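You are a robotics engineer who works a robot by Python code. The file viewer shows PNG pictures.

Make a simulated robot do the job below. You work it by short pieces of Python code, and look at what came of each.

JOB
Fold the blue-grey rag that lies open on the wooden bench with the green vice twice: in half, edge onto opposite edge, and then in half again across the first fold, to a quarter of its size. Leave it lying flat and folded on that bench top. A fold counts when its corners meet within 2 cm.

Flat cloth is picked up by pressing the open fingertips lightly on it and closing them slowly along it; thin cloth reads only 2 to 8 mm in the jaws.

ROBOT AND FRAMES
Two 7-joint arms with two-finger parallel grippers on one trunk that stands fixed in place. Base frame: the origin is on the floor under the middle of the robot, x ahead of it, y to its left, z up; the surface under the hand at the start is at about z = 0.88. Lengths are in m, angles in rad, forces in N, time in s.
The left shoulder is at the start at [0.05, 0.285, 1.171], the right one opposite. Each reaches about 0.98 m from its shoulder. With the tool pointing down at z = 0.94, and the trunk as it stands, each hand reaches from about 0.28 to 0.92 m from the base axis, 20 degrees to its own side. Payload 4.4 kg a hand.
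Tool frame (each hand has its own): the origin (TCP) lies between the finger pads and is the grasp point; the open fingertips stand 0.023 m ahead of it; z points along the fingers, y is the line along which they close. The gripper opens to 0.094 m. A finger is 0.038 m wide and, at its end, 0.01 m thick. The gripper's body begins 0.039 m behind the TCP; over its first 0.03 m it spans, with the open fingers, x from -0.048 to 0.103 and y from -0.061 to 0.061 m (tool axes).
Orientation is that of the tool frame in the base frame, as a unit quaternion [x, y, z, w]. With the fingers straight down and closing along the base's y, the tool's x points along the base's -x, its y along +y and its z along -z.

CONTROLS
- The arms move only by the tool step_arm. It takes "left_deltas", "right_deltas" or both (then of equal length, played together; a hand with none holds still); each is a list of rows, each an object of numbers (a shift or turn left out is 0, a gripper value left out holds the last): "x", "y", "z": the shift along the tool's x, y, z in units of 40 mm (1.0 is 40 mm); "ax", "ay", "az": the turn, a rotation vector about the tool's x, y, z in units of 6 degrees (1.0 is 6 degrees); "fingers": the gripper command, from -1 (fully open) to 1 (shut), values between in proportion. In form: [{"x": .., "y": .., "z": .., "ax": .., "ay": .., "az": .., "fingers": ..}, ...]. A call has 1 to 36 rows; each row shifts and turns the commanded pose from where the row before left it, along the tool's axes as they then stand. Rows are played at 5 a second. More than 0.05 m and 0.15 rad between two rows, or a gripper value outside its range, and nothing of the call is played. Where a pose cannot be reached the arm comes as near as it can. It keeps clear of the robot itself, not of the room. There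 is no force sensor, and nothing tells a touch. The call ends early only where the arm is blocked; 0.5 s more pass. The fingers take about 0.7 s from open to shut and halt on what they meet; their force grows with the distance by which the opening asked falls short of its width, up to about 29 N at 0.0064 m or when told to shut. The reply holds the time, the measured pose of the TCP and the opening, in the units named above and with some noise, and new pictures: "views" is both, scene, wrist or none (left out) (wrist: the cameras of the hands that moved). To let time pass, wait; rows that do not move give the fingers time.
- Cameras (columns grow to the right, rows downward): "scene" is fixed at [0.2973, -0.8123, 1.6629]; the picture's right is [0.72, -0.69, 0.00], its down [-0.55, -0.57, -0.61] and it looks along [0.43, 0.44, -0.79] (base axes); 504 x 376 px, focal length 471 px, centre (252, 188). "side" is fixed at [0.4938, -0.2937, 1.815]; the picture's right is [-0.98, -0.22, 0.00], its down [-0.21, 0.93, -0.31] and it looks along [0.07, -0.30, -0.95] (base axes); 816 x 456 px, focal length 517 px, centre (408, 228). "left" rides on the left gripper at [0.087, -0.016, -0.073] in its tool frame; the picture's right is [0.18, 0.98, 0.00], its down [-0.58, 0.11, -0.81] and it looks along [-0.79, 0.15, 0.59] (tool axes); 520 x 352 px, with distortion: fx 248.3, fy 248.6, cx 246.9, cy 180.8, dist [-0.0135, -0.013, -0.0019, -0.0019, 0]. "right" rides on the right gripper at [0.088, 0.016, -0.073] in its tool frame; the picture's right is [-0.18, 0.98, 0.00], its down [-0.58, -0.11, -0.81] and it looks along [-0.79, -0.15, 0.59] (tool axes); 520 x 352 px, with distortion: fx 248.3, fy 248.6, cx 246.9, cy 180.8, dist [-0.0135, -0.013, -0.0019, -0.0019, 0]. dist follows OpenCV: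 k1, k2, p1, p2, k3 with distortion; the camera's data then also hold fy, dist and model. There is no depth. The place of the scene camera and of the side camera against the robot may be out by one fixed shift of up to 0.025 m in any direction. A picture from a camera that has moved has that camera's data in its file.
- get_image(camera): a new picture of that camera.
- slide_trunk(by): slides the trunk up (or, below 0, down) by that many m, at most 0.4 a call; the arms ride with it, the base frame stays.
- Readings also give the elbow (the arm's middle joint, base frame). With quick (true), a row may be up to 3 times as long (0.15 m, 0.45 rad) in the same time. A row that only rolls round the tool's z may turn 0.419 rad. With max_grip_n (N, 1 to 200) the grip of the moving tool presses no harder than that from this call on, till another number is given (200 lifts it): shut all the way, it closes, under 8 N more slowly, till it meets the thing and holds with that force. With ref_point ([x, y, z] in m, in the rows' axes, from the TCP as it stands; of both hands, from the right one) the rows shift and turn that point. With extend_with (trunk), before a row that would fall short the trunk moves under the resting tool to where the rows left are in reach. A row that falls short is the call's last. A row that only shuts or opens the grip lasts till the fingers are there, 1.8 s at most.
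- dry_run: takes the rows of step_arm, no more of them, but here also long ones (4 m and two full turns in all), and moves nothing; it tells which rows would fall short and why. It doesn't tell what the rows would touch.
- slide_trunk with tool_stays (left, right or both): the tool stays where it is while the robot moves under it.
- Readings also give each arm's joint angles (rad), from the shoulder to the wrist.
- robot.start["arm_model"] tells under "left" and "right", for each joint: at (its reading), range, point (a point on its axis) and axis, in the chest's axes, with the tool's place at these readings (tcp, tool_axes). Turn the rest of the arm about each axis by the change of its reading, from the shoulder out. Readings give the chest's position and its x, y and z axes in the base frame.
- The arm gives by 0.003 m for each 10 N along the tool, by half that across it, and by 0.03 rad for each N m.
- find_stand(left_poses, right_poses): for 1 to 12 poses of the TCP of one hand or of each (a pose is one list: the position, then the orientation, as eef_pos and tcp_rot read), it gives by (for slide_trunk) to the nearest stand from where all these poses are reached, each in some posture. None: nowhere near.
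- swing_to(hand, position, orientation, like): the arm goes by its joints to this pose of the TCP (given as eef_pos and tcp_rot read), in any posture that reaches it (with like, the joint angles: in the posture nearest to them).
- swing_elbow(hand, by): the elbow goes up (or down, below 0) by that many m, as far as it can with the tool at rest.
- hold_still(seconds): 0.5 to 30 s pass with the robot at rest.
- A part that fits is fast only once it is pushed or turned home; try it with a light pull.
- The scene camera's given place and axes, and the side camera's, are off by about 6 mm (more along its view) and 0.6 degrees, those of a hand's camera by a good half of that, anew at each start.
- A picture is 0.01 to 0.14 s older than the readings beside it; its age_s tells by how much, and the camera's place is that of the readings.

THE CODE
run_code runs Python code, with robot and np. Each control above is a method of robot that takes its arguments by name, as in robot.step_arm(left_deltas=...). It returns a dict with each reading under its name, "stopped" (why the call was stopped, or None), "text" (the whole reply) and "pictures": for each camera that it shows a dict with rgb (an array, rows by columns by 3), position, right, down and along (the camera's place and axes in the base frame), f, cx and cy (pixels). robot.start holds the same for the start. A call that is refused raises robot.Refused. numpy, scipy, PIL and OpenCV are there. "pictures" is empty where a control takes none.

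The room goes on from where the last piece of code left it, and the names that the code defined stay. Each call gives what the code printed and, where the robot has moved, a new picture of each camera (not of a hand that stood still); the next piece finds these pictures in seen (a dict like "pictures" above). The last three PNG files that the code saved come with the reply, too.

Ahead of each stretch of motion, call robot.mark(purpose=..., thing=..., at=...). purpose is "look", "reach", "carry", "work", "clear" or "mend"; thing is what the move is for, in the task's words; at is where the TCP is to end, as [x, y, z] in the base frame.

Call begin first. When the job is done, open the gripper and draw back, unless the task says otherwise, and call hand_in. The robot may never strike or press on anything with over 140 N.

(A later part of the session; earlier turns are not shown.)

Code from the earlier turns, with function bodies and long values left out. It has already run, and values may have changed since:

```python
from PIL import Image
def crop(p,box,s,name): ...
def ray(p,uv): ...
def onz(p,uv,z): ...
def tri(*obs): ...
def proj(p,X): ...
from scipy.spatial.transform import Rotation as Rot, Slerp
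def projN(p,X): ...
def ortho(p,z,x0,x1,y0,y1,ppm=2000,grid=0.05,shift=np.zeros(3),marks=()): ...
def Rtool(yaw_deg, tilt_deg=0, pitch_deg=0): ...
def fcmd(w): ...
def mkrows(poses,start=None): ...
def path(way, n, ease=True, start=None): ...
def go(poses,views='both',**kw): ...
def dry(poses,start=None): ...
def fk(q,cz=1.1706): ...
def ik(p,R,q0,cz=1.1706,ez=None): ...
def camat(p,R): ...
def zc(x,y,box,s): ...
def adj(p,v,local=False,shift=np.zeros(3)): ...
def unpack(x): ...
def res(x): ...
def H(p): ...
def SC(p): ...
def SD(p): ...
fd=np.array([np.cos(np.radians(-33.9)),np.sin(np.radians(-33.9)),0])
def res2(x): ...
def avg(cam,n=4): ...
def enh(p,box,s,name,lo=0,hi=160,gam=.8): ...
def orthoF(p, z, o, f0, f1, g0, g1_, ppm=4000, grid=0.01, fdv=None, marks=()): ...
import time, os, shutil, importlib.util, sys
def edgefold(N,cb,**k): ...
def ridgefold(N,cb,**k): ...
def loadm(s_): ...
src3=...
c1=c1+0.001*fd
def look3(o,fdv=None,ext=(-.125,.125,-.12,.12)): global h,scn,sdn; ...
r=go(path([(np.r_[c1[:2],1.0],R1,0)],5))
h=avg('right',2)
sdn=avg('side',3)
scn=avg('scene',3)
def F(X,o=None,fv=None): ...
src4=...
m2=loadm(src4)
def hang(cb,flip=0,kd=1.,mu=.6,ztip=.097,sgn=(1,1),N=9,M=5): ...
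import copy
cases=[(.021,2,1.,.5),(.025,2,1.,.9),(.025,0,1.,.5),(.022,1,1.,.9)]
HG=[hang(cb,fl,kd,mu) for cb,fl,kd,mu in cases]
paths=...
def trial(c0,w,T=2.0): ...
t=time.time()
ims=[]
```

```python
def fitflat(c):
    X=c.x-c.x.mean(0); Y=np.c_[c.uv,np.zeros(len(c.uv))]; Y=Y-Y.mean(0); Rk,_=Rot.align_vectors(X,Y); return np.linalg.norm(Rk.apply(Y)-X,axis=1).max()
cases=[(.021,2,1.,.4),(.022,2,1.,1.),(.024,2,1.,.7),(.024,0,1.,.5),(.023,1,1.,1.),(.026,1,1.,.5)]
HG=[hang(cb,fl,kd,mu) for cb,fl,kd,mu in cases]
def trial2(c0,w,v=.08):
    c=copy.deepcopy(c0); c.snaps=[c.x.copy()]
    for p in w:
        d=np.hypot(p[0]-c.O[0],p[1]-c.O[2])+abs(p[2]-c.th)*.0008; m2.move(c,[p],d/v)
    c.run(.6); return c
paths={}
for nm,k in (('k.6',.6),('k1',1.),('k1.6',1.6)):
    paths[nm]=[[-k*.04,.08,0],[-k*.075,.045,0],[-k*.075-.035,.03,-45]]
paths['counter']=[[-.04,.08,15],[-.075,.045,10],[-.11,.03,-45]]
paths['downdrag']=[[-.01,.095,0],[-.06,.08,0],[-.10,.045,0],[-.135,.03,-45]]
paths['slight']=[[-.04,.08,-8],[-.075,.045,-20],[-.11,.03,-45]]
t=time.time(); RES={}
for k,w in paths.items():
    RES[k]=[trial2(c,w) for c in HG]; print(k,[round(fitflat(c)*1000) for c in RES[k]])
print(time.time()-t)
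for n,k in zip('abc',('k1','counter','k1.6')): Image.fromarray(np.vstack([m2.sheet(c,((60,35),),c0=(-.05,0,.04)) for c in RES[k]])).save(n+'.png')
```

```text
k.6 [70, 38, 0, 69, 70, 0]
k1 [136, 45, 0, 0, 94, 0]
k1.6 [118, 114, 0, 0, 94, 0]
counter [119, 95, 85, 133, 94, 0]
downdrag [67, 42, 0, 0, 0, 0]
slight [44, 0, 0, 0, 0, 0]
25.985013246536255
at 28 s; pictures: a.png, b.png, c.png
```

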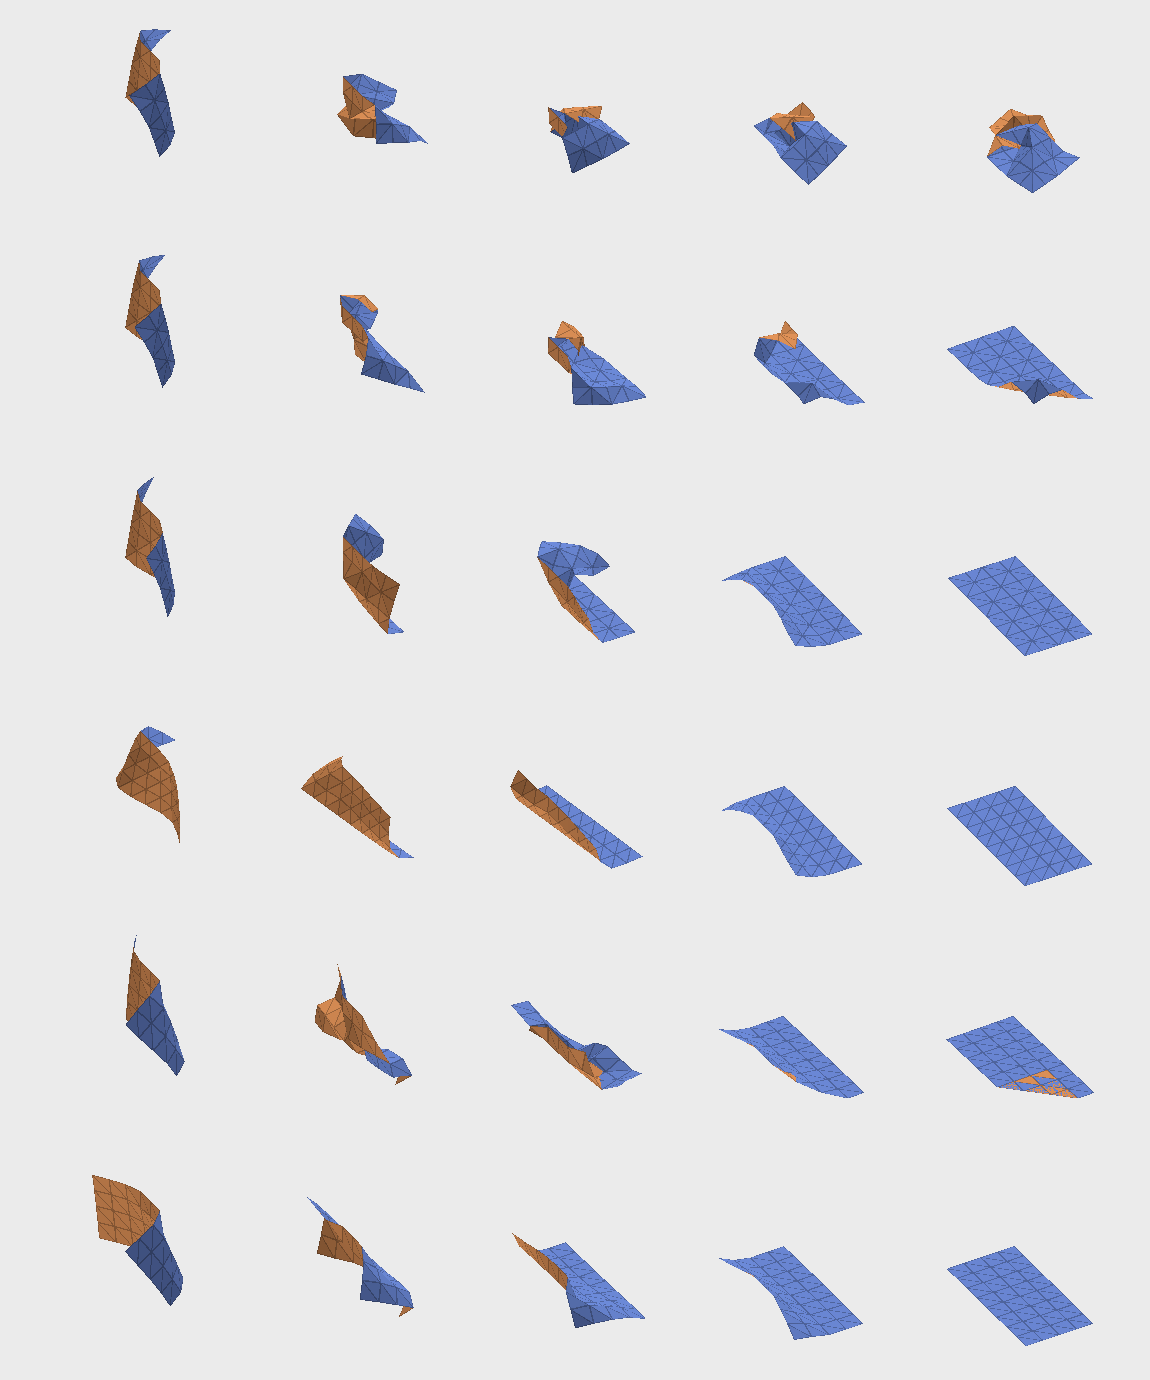

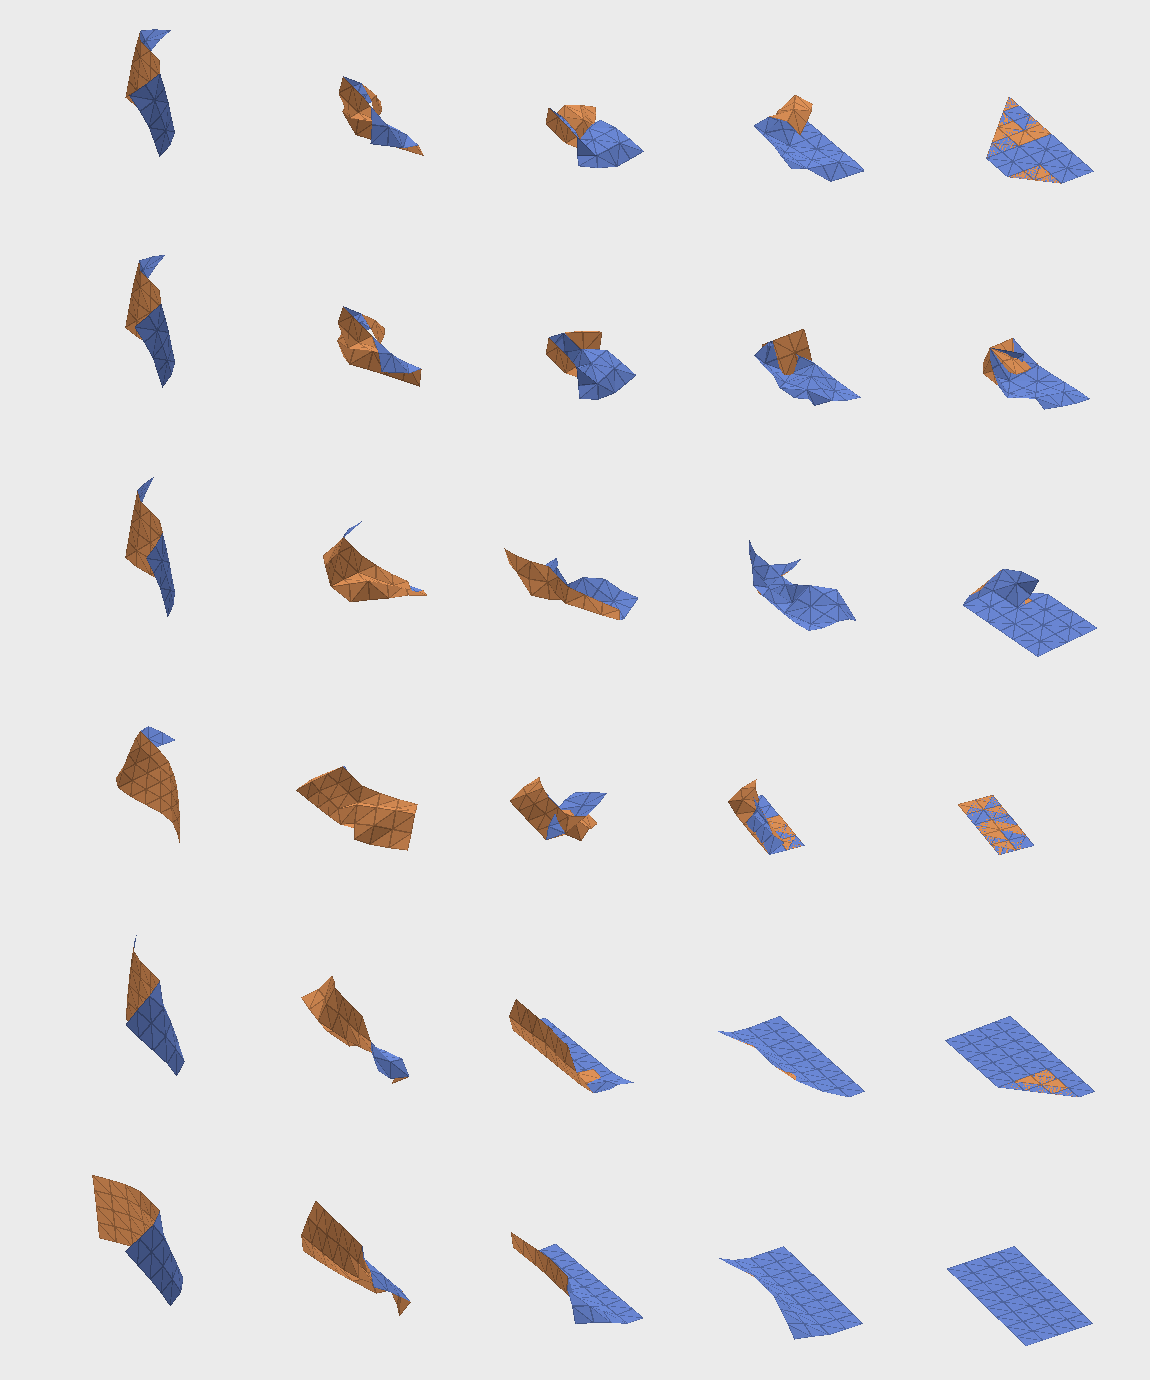

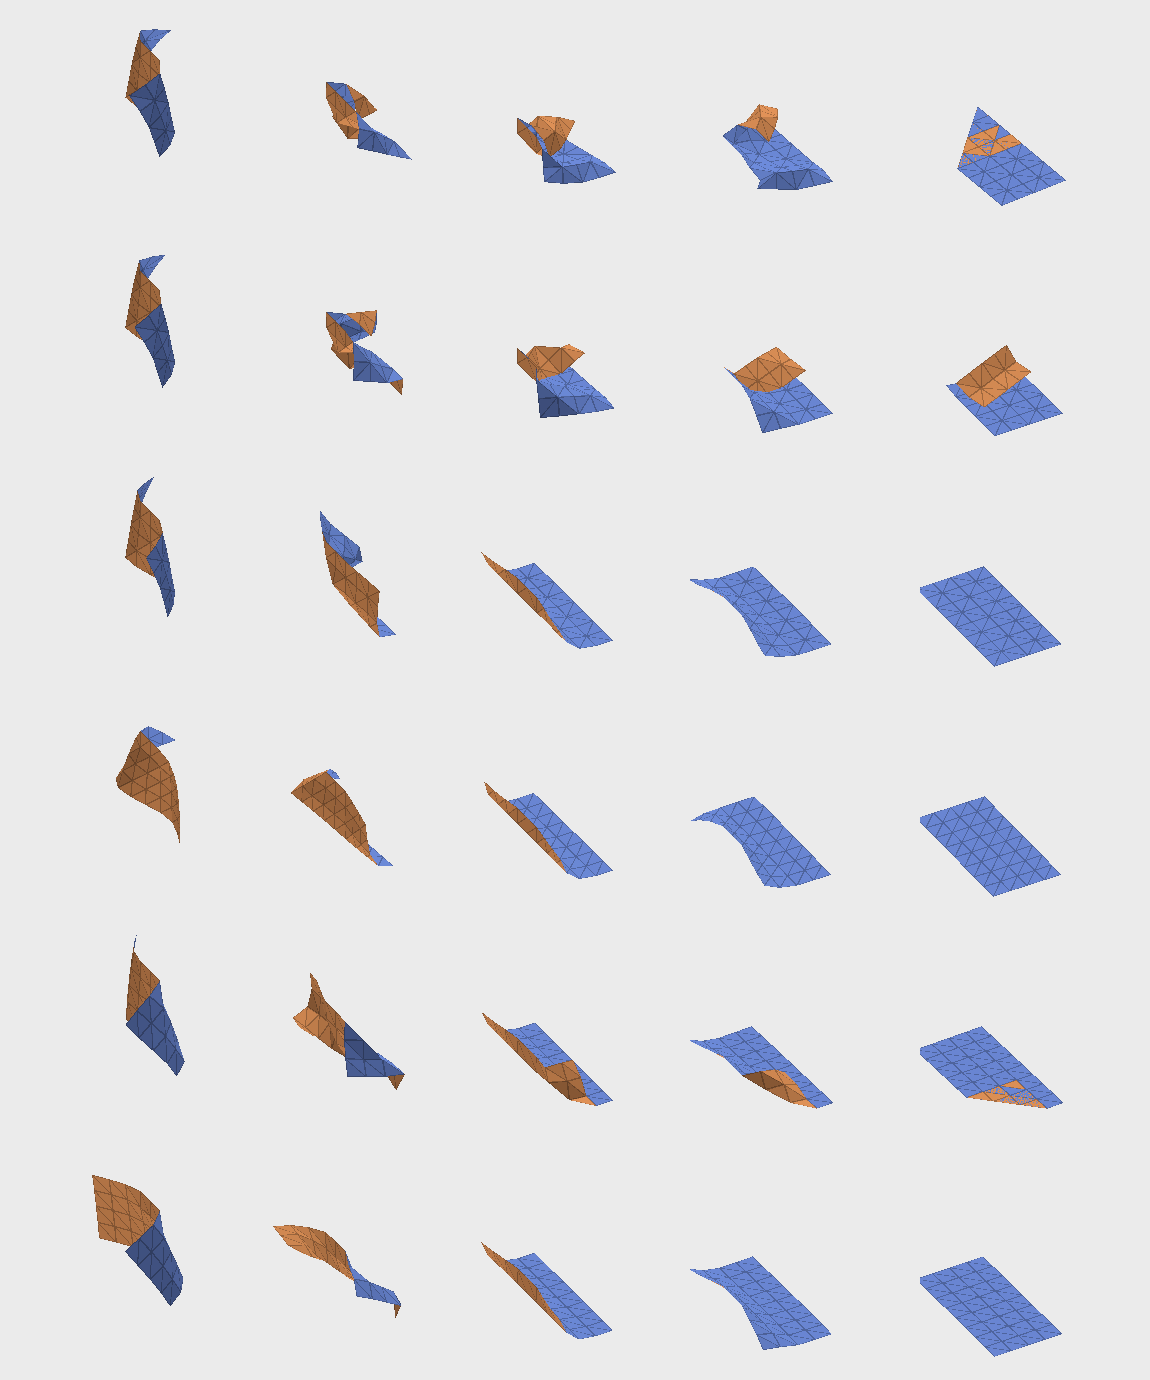

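```python
t=time.time()
for a,b in ((-10,-25),(-16,-30),(-22,-38)):
  for x1,x2,x3 in ((-.03,-.07,-.10),(-.05,-.095,-.125),(-.07,-.12,-.145)):
    w=[[x1,.082,a],[x2,.048,b],[x3,.03,-48]]
    rs=[trial2(c,w,v=.1) for c in HG]; print(a,b,x1,[round(fitflat(c)*1000) for c in rs])
print(time.time()-t)
def lay(w,o,fv,yaw,sgn=1): return [(np.r_[(o+x*fv)[:2],.88+z],Rtool(yaw,-th*sgn),0) for x,z,th in w]
ww=lay([[-.05,.082,-16],[-.095,.048,-30],[-.125,.03,-48],[-.16,.06,-48]],c1,fd,236.1)
print([np.round(w[1].as_matrix()[:,2],2) for w in ww]); dry(ww)
q=np.array(r['right_joint angles'])
for p,R,_ in ww:
    q,e,pts=ik(p,R,q,1.172,1.16); print(np.round(q,2),round(e,4),pts[3],pts[5])
```

```text
-10 -25 -0.03 [65, 41, 0, 0, 113, 0]
-10 -25 -0.05 [65, 48, 0, 0, 0, 0]
-10 -25 -0.07 [65, 41, 0, 0, 0, 0]
-16 -30 -0.03 [34, 0, 0, 0, 57, 0]
-16 -30 -0.05 [65, 0, 0, 0, 65, 0]
-16 -30 -0.07 [65, 32, 0, 0, 56, 0]
-22 -38 -0.03 [48, 35, 0, 0, 0, 70]
-22 -38 -0.05 [0, 38, 0, 0, 34, 0]
-22 -38 -0.07 [0, 37, 0, 0, 49, 0]
33.1746768951416
[array([ 0.23, -0.15, -0.96]), array([ 0.42, -0.28, -0.87]), array([ 0.62, -0.41, -0.67]), array([ 0.62, -0.41, -0.67])]
every row is in reach
[ 1.52  1.09 -1.63  1.45  1.33 -1.31 -0.58] 0.0 [ 0.2613 -0.6483  1.16  ] [ 0.6409 -0.5281  1.1177]
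[ 1.52  1.18 -1.76  1.71  1.   -1.15 -0.27] 0.0 [ 0.2289 -0.6653  1.1599] [ 0.5734 -0.4827  1.0683]
[ 1.54  1.21 -1.92  1.88  0.53 -1.13  0.1 ] 0.0 [ 0.2174 -0.6705  1.1599] [ 0.5158 -0.444   1.0184]
[ 1.53  1.26 -1.84  2.01  0.54 -1.24  0.07] 0.0 [ 0.1979 -0.6784  1.16  ] [ 0.4868 -0.4245  1.0484]
at 28 s; pictures: scene, side
```

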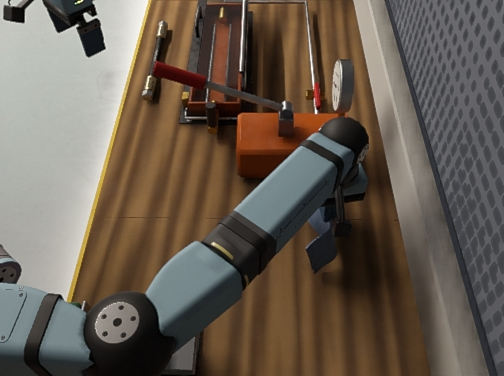

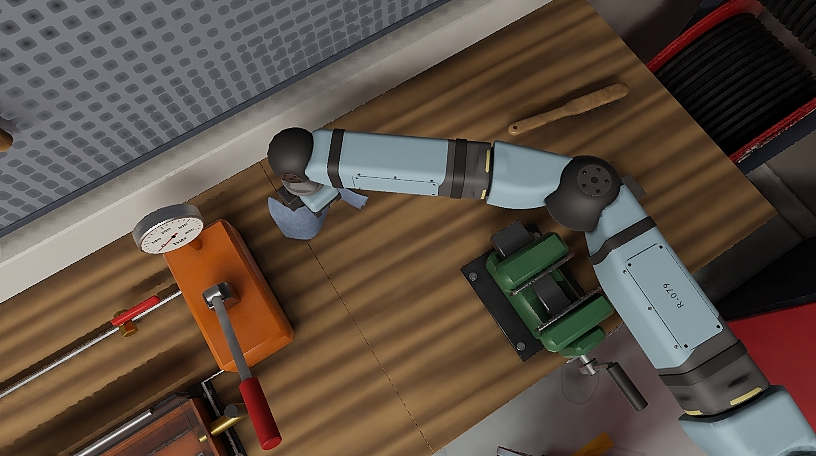

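```python
endp=c1-0.115*fd
robot.mark(purpose="work",thing="first fold of the rag: lay the doubled rag down flat",at=[float(endp[0]),float(endp[1]),0.912])
r=go(path(lay([[-.045,.082,-14]],c1,fd,236.1),7))
def look3b(b1=(245,140,445,320),b2=(215,175,400,320)):
    global h,sdn,scn
    h=avg('right',1); sdn=avg('side',2); scn=avg('scene',2)
    enh(h,(0,0,520,240),3,'a.png',hi=220); enh(sdn,b1,6,'b.png',hi=190); enh(scn,b2,6,'c.png',hi=170)
look3b()
```

```text
stopped None t 30.1 pos [0.6814, -0.5548, 0.9616] err mm [-0.7163  0.9243 -0.4   ] rot err [-0.0752  0.2337 -0.2095] w 0.0023 elbow [0.2663, -0.6414, 1.164] chest [0.0006, -0.0004, 1.1733]
at 31 s; pictures: scene, right, side, a.png, b.png, c.png
```

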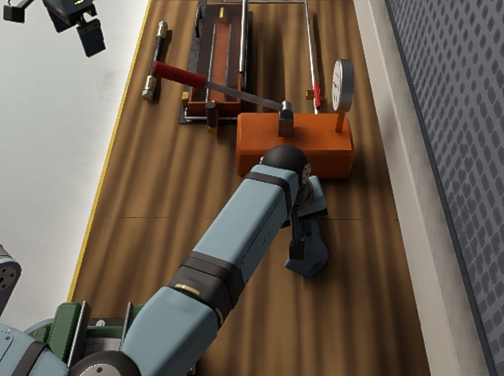

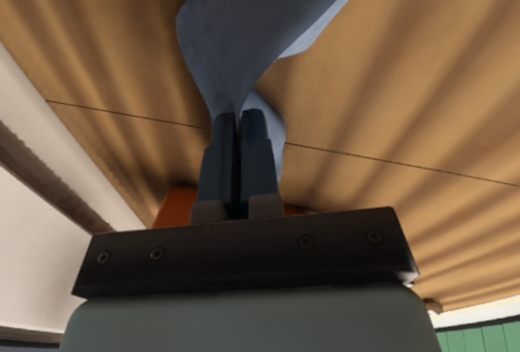

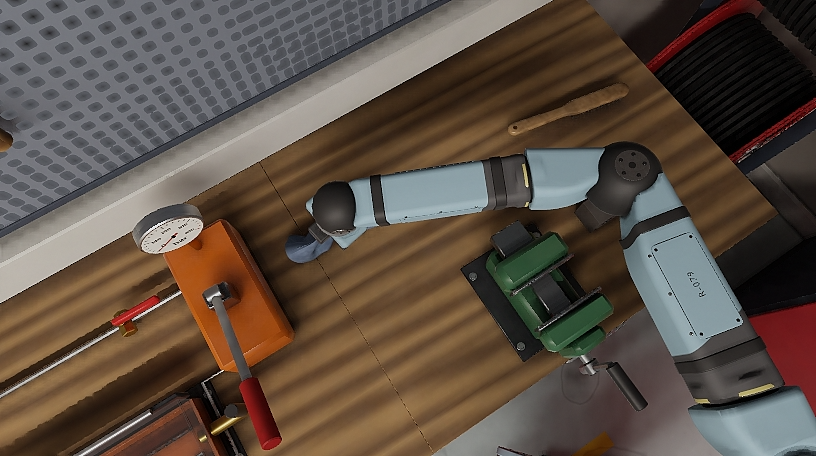

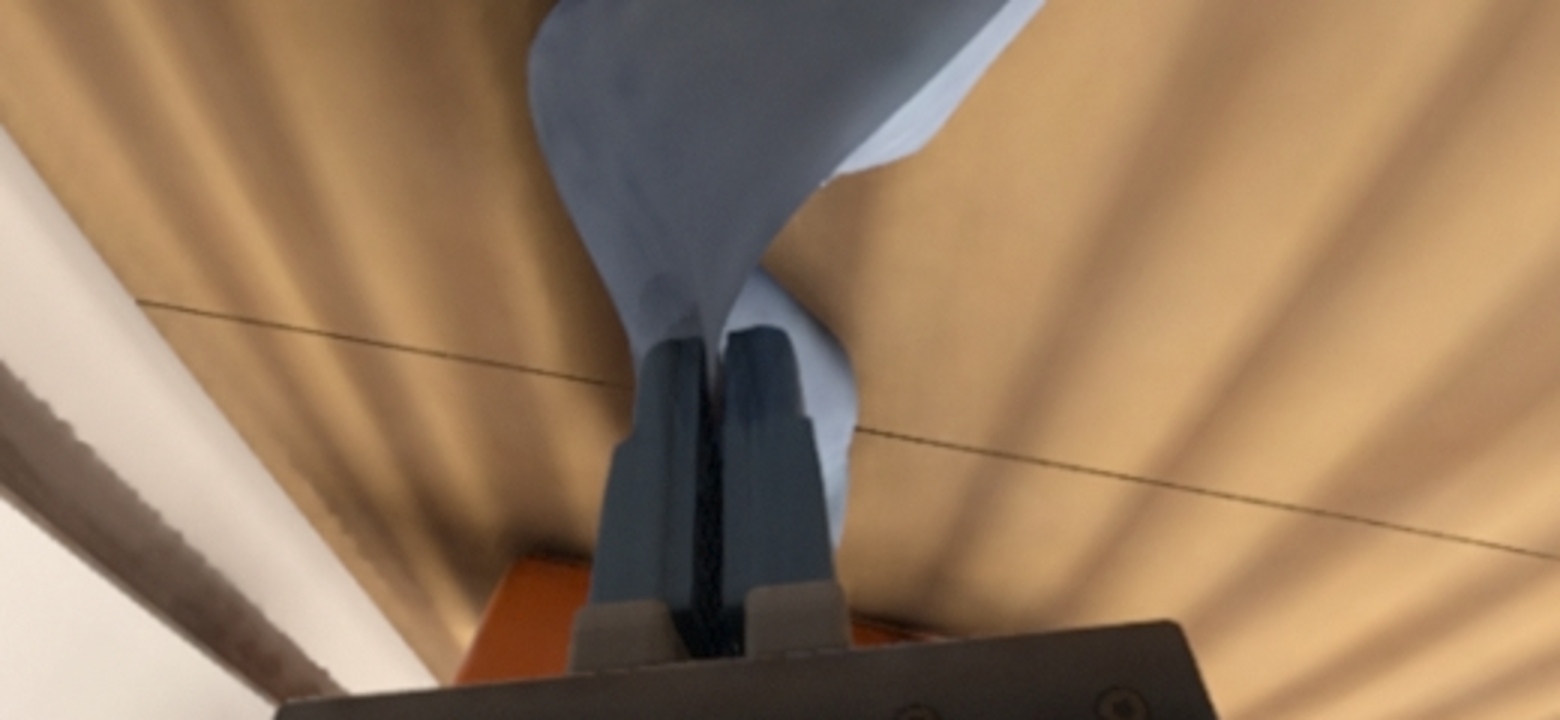

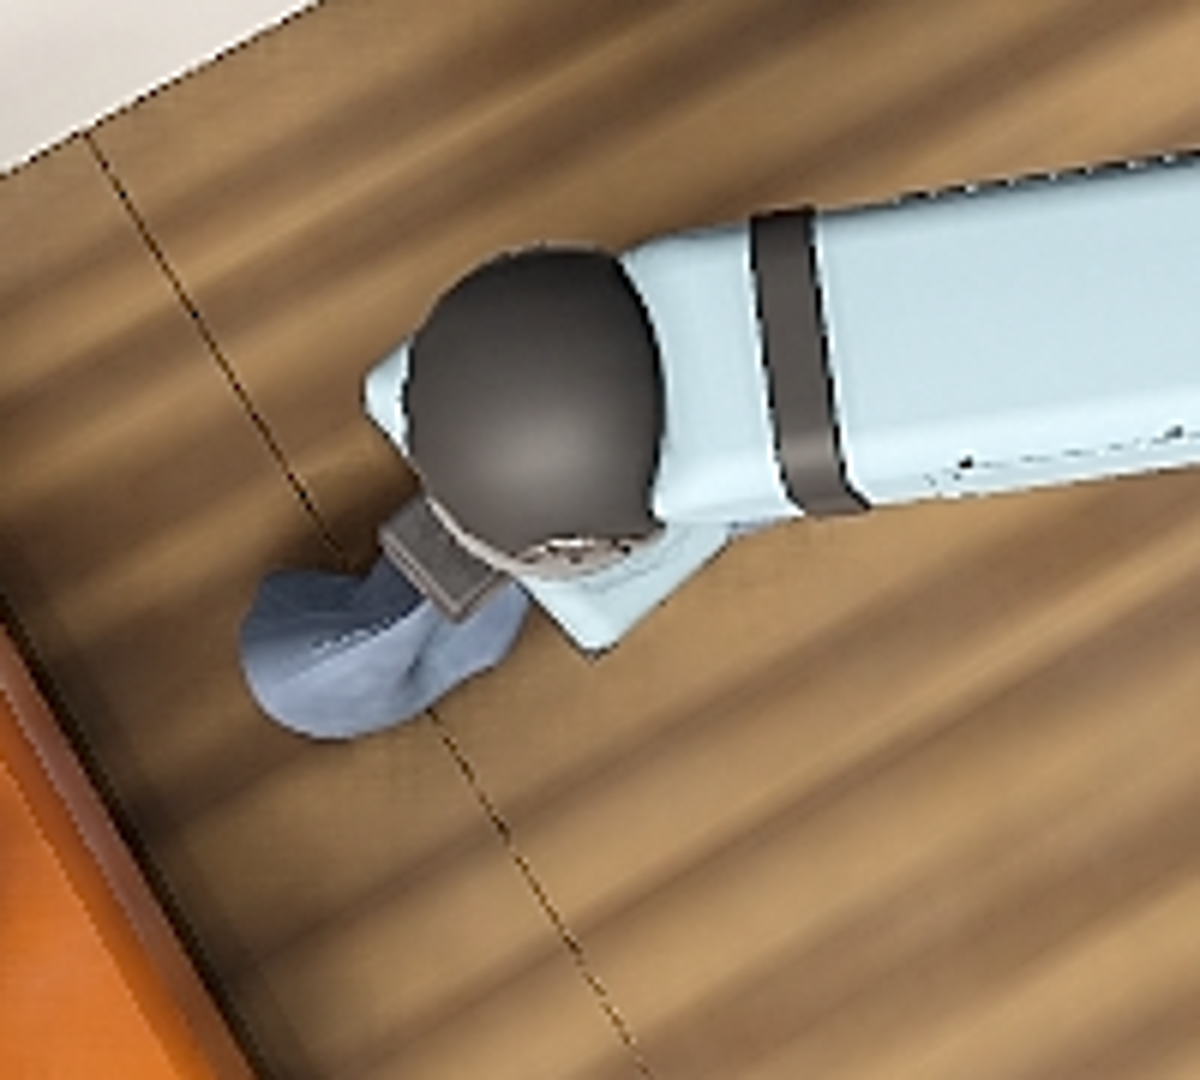

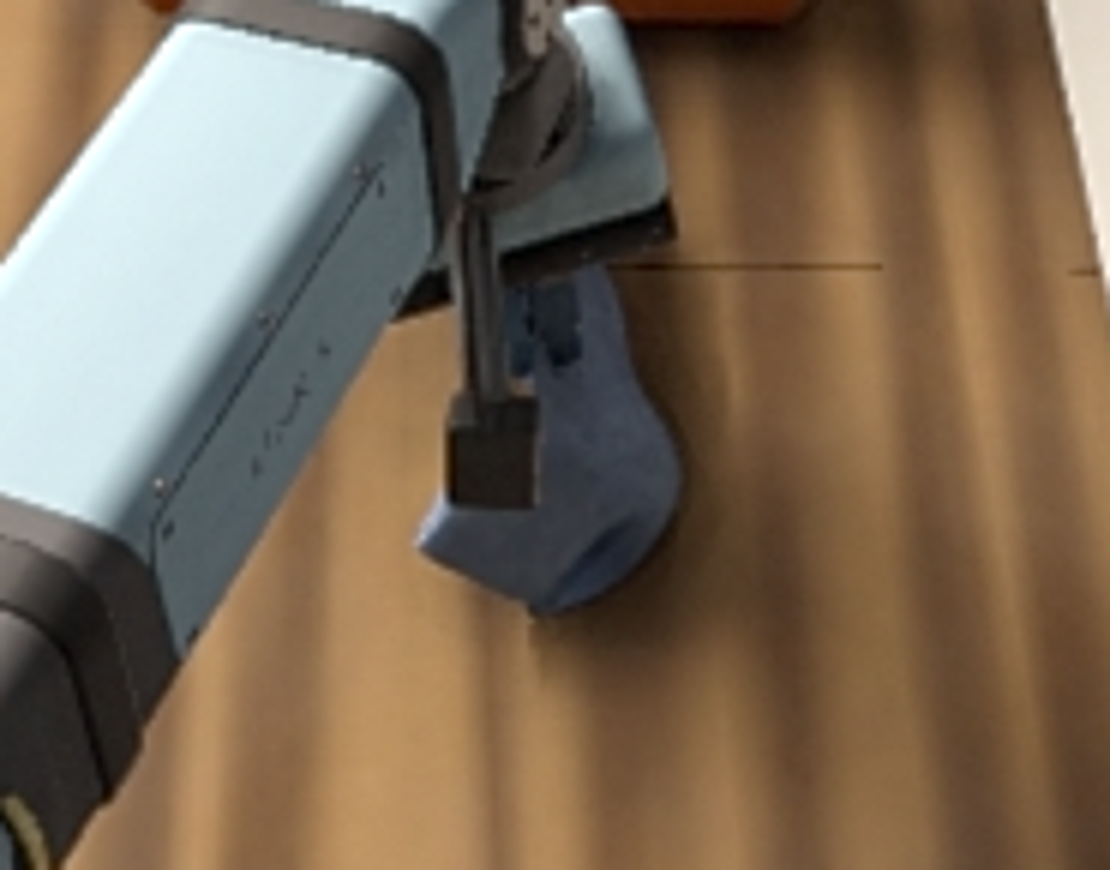

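```python
h=avg('right',3); sdn=avg('side',4); scn=avg('scene',4)
enh(sdn,(275,215,345,275),14,'b.png',hi=170); enh(scn,(275,205,340,290),12,'c.png',hi=130)
for nm,p,uv in [('D?',H(h),(305,52)),('D2',H(h),(276,60)),('bulge',H(h),(176,25)),('pump a',H(h),(253,89)),('pump b',H(h),(285,125)),('pump c',H(h),(279,180)),('scene corner',SC(scn),(303.5,277)),('side a',SD(sdn),(289,235)),('side b',SD(sdn),(285,248)),('side c',SD(sdn),(300,263))]:
    print(nm,[F(onz(p,uv,z)) for z in (.882,.90,.92)])
print([F(onz(SC(scn),(284.7,266),z)) for z in (.90,.92,.94,.96)])
enh(h,(150,0,380,200),5,'a.png',hi=200)
```

```text
D? [array([-66.1, -15.9,   2. ]), array([-67.8, -25.2,  20. ]), array([-69.7, -35.6,  40. ])]
D2 [array([-48.8, -12. ,   2. ]), array([-52.6, -21.8,  20. ]), array([-56.9, -32.7,  40. ])]
bulge [array([  9.2, -36.8,   2. ]), array([ -1.8, -43.5,  20. ]), array([-14., -51.,  40.])]
pump a [array([-31. ,   7.8,   2. ]), array([-37. ,  -4.5,  20. ]), array([-43.7, -18.1,  40. ])]
pump b [array([-51.2,  39.7,   2. ]), array([-54.8,  23.5,  20. ]), array([-58.7,   5.5,  40. ])]
pump c [array([-40.9, 112.8,   2. ]), array([-45.7,  87.5,  20. ]), array([-51.1,  59.5,  40. ])]
scene corner [array([-54.5, -68.6,   2. ]), array([-58.2, -77.2,  20. ]), array([-62.3, -86.8,  40. ])]
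side a [array([22.6, 70.9,  2. ]), array([15.6, 71.5, 20. ]), array([ 7.9, 72.1, 40. ])]
side b [array([ 8. , 92.6,  2. ]), array([ 1.3, 92.8, 20. ]), array([-6.2, 92.9, 40. ])]
side c [array([-33.7,  90.7,   2. ]), array([-39.6,  90.9,  20. ]), array([-46.2,  91.1,  40. ])]
[array([-86.6, -49.6,  20. ]), array([-90. , -59.9,  40. ]), array([-93.4, -70.2,  60. ]), array([-96.8, -80.5,  80. ])]
at 31 s; pictures: b.png, c.png, a.png
```

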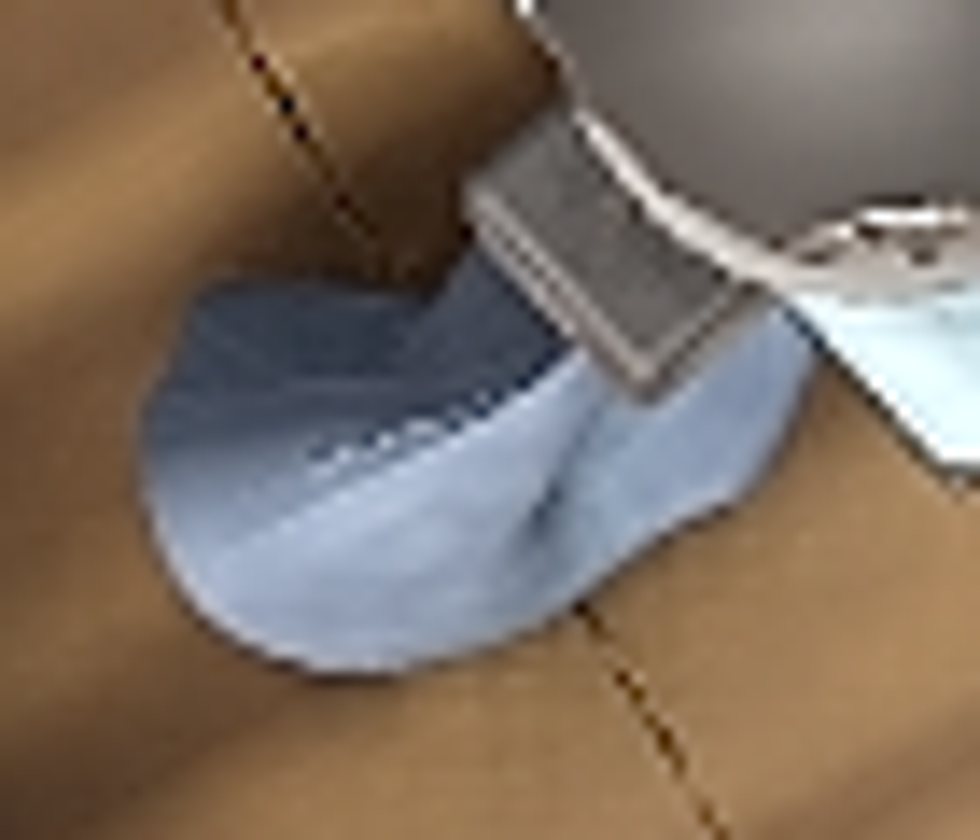

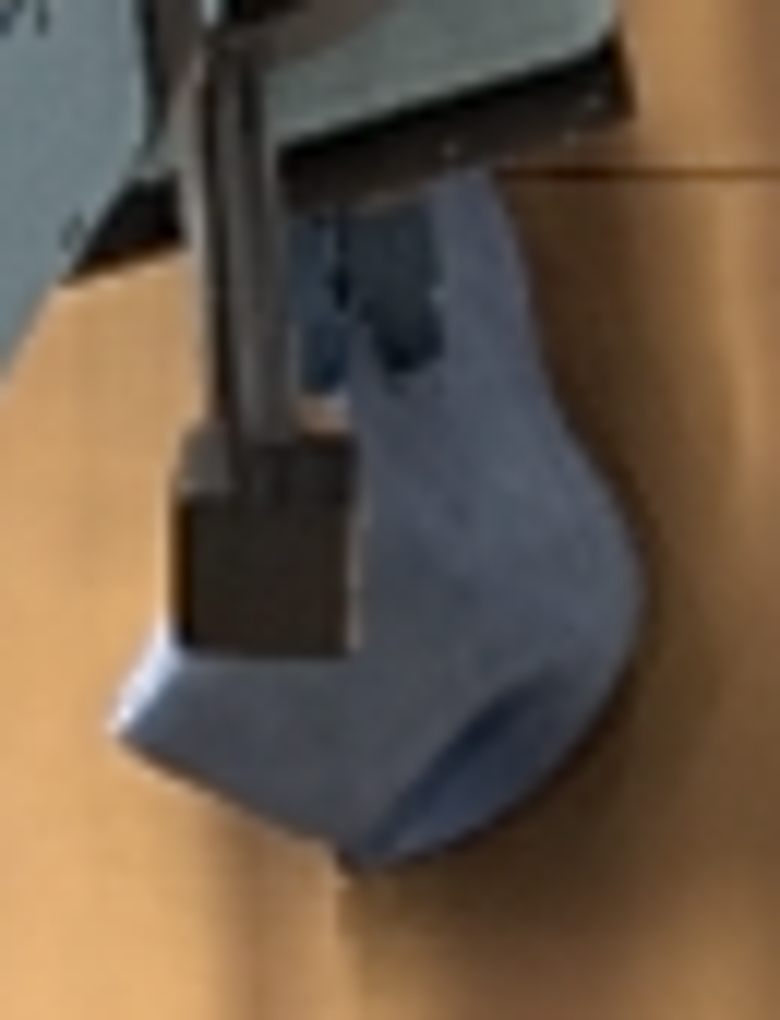

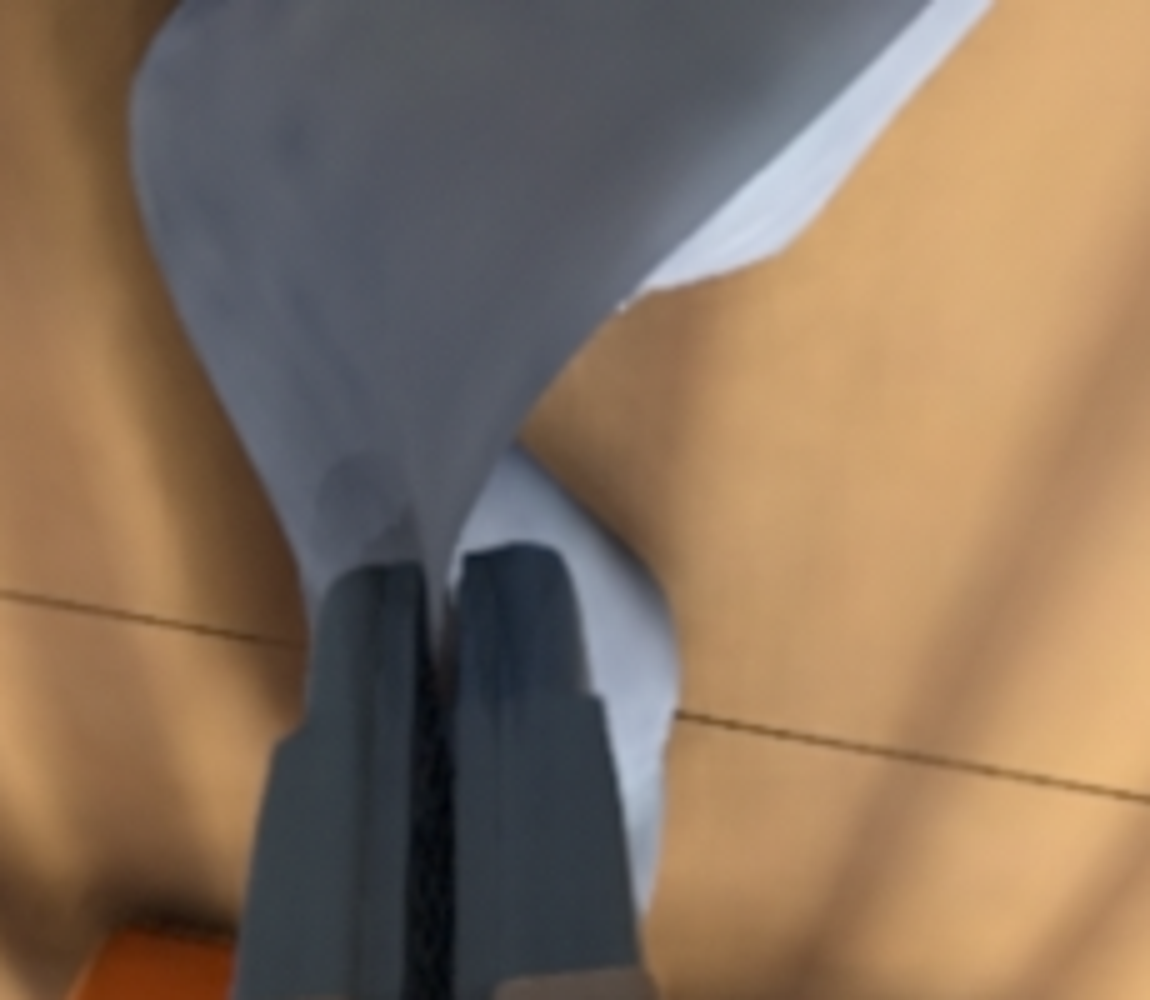

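```python
srcB = r'''
import numpy as np
class Batch:
    # many copies of one 5x9 sheet; arrays are (node, copy, xyz)
    def __init__(s,c,cb,mu):
        s.c=c; s.B=B=len(cb); f=np.float32
        s.x=np.repeat(c.x[:,None],B,1).astype(f); s.v=np.zeros_like(s.x)
        s.D=c.D.astype(f); s.DT=s.D.T.copy(); s.Q=c.Q.astype(f); s.qs=((np.array(cb)/.02)**3).astype(f)[None,:,None]
        s.mu=np.array(mu,f)[None]; s.l0=c.l0.astype(f)[:,None]; s.ke=(c.ke*.6).astype(f)[:,None]
        s.pin=c.pin.astype(f); s.pT=s.pin.T.copy(); s.loc=c.loc; s.pose=np.tile([0,0,c.O[2],0,0,0.],(B,1)); s.edge=None; s.snaps=[]
        e=np.maximum(c.D,0); e2=np.maximum(-c.D,0); s.W=np.vstack([e*a+e2*(1-a) for a in (.2,.4,.6,.8)]).astype(f); s.WT=s.W.T.copy()
    def mm(s,A,X): return (A@X.reshape(X.shape[0],-1)).reshape(A.shape[0],s.B,3)
    def step(s,tgt,dt):
        x,v=s.x,s.v; m=1e-4
        e=s.mm(s.D,x); ln=np.sqrt(np.einsum('ebk,ebk->eb',e,e)); dv=np.einsum('ebk,ebk->eb',s.mm(s.D,v),e)/ln
        f=-s.mm(s.DT,((s.ke*(ln-s.l0)+0.008*dv)/ln)[...,None]*e)-s.qs*s.mm(s.Q,x+0.008*v)-(m*3)*v
        f[...,2]-=m*9.81
        if tgt is not None: f+=s.mm(s.pT,40*(tgt-s.mm(s.pin,x))-0.01*s.mm(s.pin,v))
        if s.edge is None: on=True
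        else:
            # table fills x<edge, z<0; cloth edges crossing its rim are pushed off it
            E=s.c.E; a=x[E[:,0]]; q=np.stack([s.edge-a[...,0],-a[...,2]],-1); ex,ez=e[...,0],e[...,2]
            t=np.clip((q[...,0]*ex+q[...,1]*ez)/(ex*ex+ez*ez+1e-12),0,1); dx=t*ex-q[...,0]; dz=t*ez-q[...,1]; d=np.sqrt(dx*dx+dz*dz)+1e-9
            ei,bi=np.nonzero((d<.002)&(t>0)&(t<1))
            if len(ei):
                n=np.stack([dx[ei,bi],0*dx[ei,bi],dz[ei,bi]],1)/d[ei,bi][:,None]; sg=np.where(n[:,0]+n[:,2]<0,-1,1); n*=sg[:,None]; tt=t[ei,bi][:,None]
                w=v[E[ei,0],bi]*(1-tt)+v[E[ei,1],bi]*tt; vn=(w*n).sum(1); fn=np.maximum(0,25*(.002-sg*d[ei,bi])-.015*vn); vt=w-vn[:,None]*n
                ff=fn[:,None]*n-np.minimum(s.mu[0,bi]*fn/(np.linalg.norm(vt,axis=1)+1e-9),.06)[:,None]*vt
                np.add.at(f,(E[ei,0],bi),ff*(1-tt)); np.add.at(f,(E[ei,1],bi),ff*tt)
        v+=f*(dt/m)
        if s.edge is not None:
            on=(x[...,0]<s.edge)&(x[...,2]>-.0005); wall=(x[...,2]<=-.0005)
            v[...,0]+=np.where(wall,np.clip((s.edge+.002-x[...,0])/dt-v[...,0],0,None),0)
        jn=np.maximum(0,np.minimum((.002-x[...,2])/dt,.05)-v[...,2])*on; v[...,2]+=jn
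        spd=np.hypot(v[...,0],v[...,1])+1e-12; v[...,:2]*=np.maximum(0,1-s.mu*jn/spd)[...,None]
        x+=v*dt
    def tg(s,p):
        from scipy.spatial.transform import Rotation as Rot
        R=Rot.from_euler('xyz',p[:,[5,3,4]],degrees=True).as_matrix(); return (np.einsum('bij,nj->nbi',R,s.loc)+p[None,:,:3]).astype(np.float32)
    def move(s,p,T,dt=5e-4):
        # p: x,y,z,tilt,yaw,pitch
        p=np.broadcast_to(np.array(p,float),(s.B,6)); n=int(T/dt/10)
        for k in range(10):
            A=s.tg(s.pose+(p-s.pose)*k/10); Bq=s.tg(s.pose+(p-s.pose)*(k+1)/10)-A
            for i in range(n): s.step(A+Bq*np.float32((i+1)/n),dt)
        s.pose=p.copy(); s.snaps.append(s.x.copy())
    def free(s,T,dt=5e-4):
        for i in range(int(T/dt)): s.step(None,dt)
        s.snaps.append(s.x.copy())
    def flat(s):
        uv=s.c.uv; d0=np.linalg.norm(uv[:,None]-uv[None],axis=2); return np.abs(np.linalg.norm(s.x[:,None]-s.x[None],axis=3)-d0[...,None]).max((0,1))
    def pic(s,idx,az=60,el=35,c0=(-.05,0,.04),follow=False):
        return np.vstack([np.hstack([s.c.draw(x[:,b].astype(float),az,el,np.array(c0) if not follow else x[:,b].mean(0).astype(float)) for x in s.snaps]) for b in idx])
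'''
mB=loadm(srcB)
def proto(flip,ztip=.097,N=9,M=5):
    c=m2.Cloth(N=N,M=M,c=.02,flip=flip); u,v=c.uv.T
    c.x=np.c_[-0.006*np.sign(-v)*(v/.098)**2,v,ztip+.0245-u+.001]
    ids=[i for i in range(len(u)) if u[i]<.03 and abs(v[i])<.026]; I=np.eye(len(u)); c.O=np.array([0,0,ztip+.023]); c.loc=np.c_[np.zeros(len(ids)),v[ids]*.75,.0015-u[ids]]
    c.pin=np.array([I[i] if abs(v[i])<.01 else .75*I[i]+.25*I[int(round(u[i]/c.l))*N+N//2] for i in ids]); return c
cbs,mus=[a.ravel() for a in np.meshgrid([.018,.02,.022,.024],[.15,.3,.5,.8],indexing='ij')]
t=time.time(); b=mB.Batch(proto(2),cbs,mus); b.move([0,0,.12,0,0,0],1.5); hg=b.x.copy(); b.move([-.045,0,.082,-14,0,0],1.4); b.move([-.045,0,.082,-14,0,0],.4); print(time.time()-t)
for i in range(b.B): print(cbs[i],mus[i],np.round(hg[[0,36],i]*1000).tolist(),'->',np.round(b.x[[0,36,8,44],i]*1000).tolist())
Image.fromarray(np.vstack([np.hstack([b.c.draw(b.x[:,4*i+j].astype(float),90,89,np.array([-.04,0,.03]),sc=1000) for j in range(4)]) for i in range(4)])).save('a.png')
```

```text
1.8801023960113525
0.018 0.15 [[-48.0, -22.0, 88.0], [-36.0, -64.0, 12.0]] -> [[-101.0, -17.0, 40.0], [-53.0, -87.0, 2.0], [-13.0, 10.0, 48.0], [7.0, 19.0, 2.0]]
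0.018 0.3 [[-48.0, -22.0, 88.0], [-36.0, -64.0, 12.0]] -> [[-76.0, -50.0, 36.0], [2.0, -96.0, 2.0], [-7.0, 1.0, 50.0], [23.0, 31.0, 2.0]]
0.018 0.5 [[-48.0, -22.0, 88.0], [-36.0, -64.0, 12.0]] -> [[-78.0, -49.0, 38.0], [-8.0, -98.0, 2.0], [-41.0, 62.0, 36.0], [17.0, 68.0, 5.0]]
0.018 0.8 [[-48.0, -22.0, 88.0], [-36.0, -64.0, 12.0]] -> [[-77.0, -48.0, 36.0], [-4.0, -95.0, 2.0], [4.0, 15.0, 47.0], [13.0, 74.0, 2.0]]
0.02 0.15 [[-57.0, -41.0, 97.0], [-28.0, -72.0, 13.0]] -> [[-75.0, -65.0, 42.0], [8.0, -95.0, 2.0], [-27.0, 84.0, 60.0], [-37.0, 50.0, 2.0]]
0.02 0.3 [[-57.0, -41.0, 97.0], [-28.0, -72.0, 13.0]] -> [[-78.0, -59.0, 39.0], [4.0, -96.0, 2.0], [12.0, 62.0, 68.0], [0.0, 81.0, 2.0]]
0.02 0.5 [[-57.0, -41.0, 97.0], [-28.0, -72.0, 13.0]] -> [[-79.0, -50.0, 39.0], [-14.0, -98.0, 2.0], [7.0, 35.0, 56.0], [16.0, 68.0, 2.0]]
0.02 0.8 [[-57.0, -41.0, 97.0], [-28.0, -72.0, 13.0]] -> [[-77.0, -48.0, 38.0], [-8.0, -97.0, 2.0], [12.0, 34.0, 60.0], [14.0, 74.0, 2.0]]
0.022 0.15 [[-57.0, -58.0, 104.0], [-27.0, -77.0, 14.0]] -> [[-106.0, -60.0, 58.0], [-51.0, -87.0, 2.0], [-76.0, 65.0, 41.0], [-10.0, 95.0, 2.0]]
0.022 0.3 [[-57.0, -58.0, 104.0], [-27.0, -77.0, 14.0]] -> [[-108.0, -55.0, 56.0], [-52.0, -86.0, 2.0], [-68.0, 86.0, 53.0], [-4.0, 87.0, 2.0]]
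0.022 0.5 [[-57.0, -58.0, 104.0], [-27.0, -77.0, 14.0]] -> [[-80.0, -69.0, 45.0], [-31.0, -87.0, 2.0], [-24.0, 93.0, 89.0], [14.0, 66.0, 5.0]]
0.022 0.8 [[-57.0, -58.0, 104.0], [-27.0, -77.0, 14.0]] -> [[-84.0, -65.0, 44.0], [-37.0, -83.0, 2.0], [-68.0, 83.0, 49.0], [-2.0, 86.0, 2.0]]
0.024 0.15 [[-51.0, -73.0, 109.0], [-23.0, -82.0, 16.0]] -> [[-85.0, -85.0, 64.0], [-29.0, -95.0, 2.0], [-76.0, 86.0, 60.0], [1.0, 96.0, 2.0]]
0.024 0.3 [[-51.0, -73.0, 109.0], [-23.0, -82.0, 16.0]] -> [[-93.0, -65.0, 58.0], [-39.0, -85.0, 2.0], [-64.0, 90.0, 58.0], [-4.0, 91.0, 2.0]]
0.024 0.5 [[-51.0, -73.0, 109.0], [-23.0, -82.0, 16.0]] -> [[-83.0, -71.0, 48.0], [-35.0, -85.0, 2.0], [-65.0, 90.0, 58.0], [-3.0, 90.0, 2.0]]
0.024 0.8 [[-51.0, -73.0, 109.0], [-23.0, -82.0, 16.0]] -> [[-82.0, -73.0, 48.0], [-35.0, -83.0, 2.0], [-64.0, 90.0, 59.0], [-1.0, 89.0, 2.0]]
at 31 s; pictures: a.png
```

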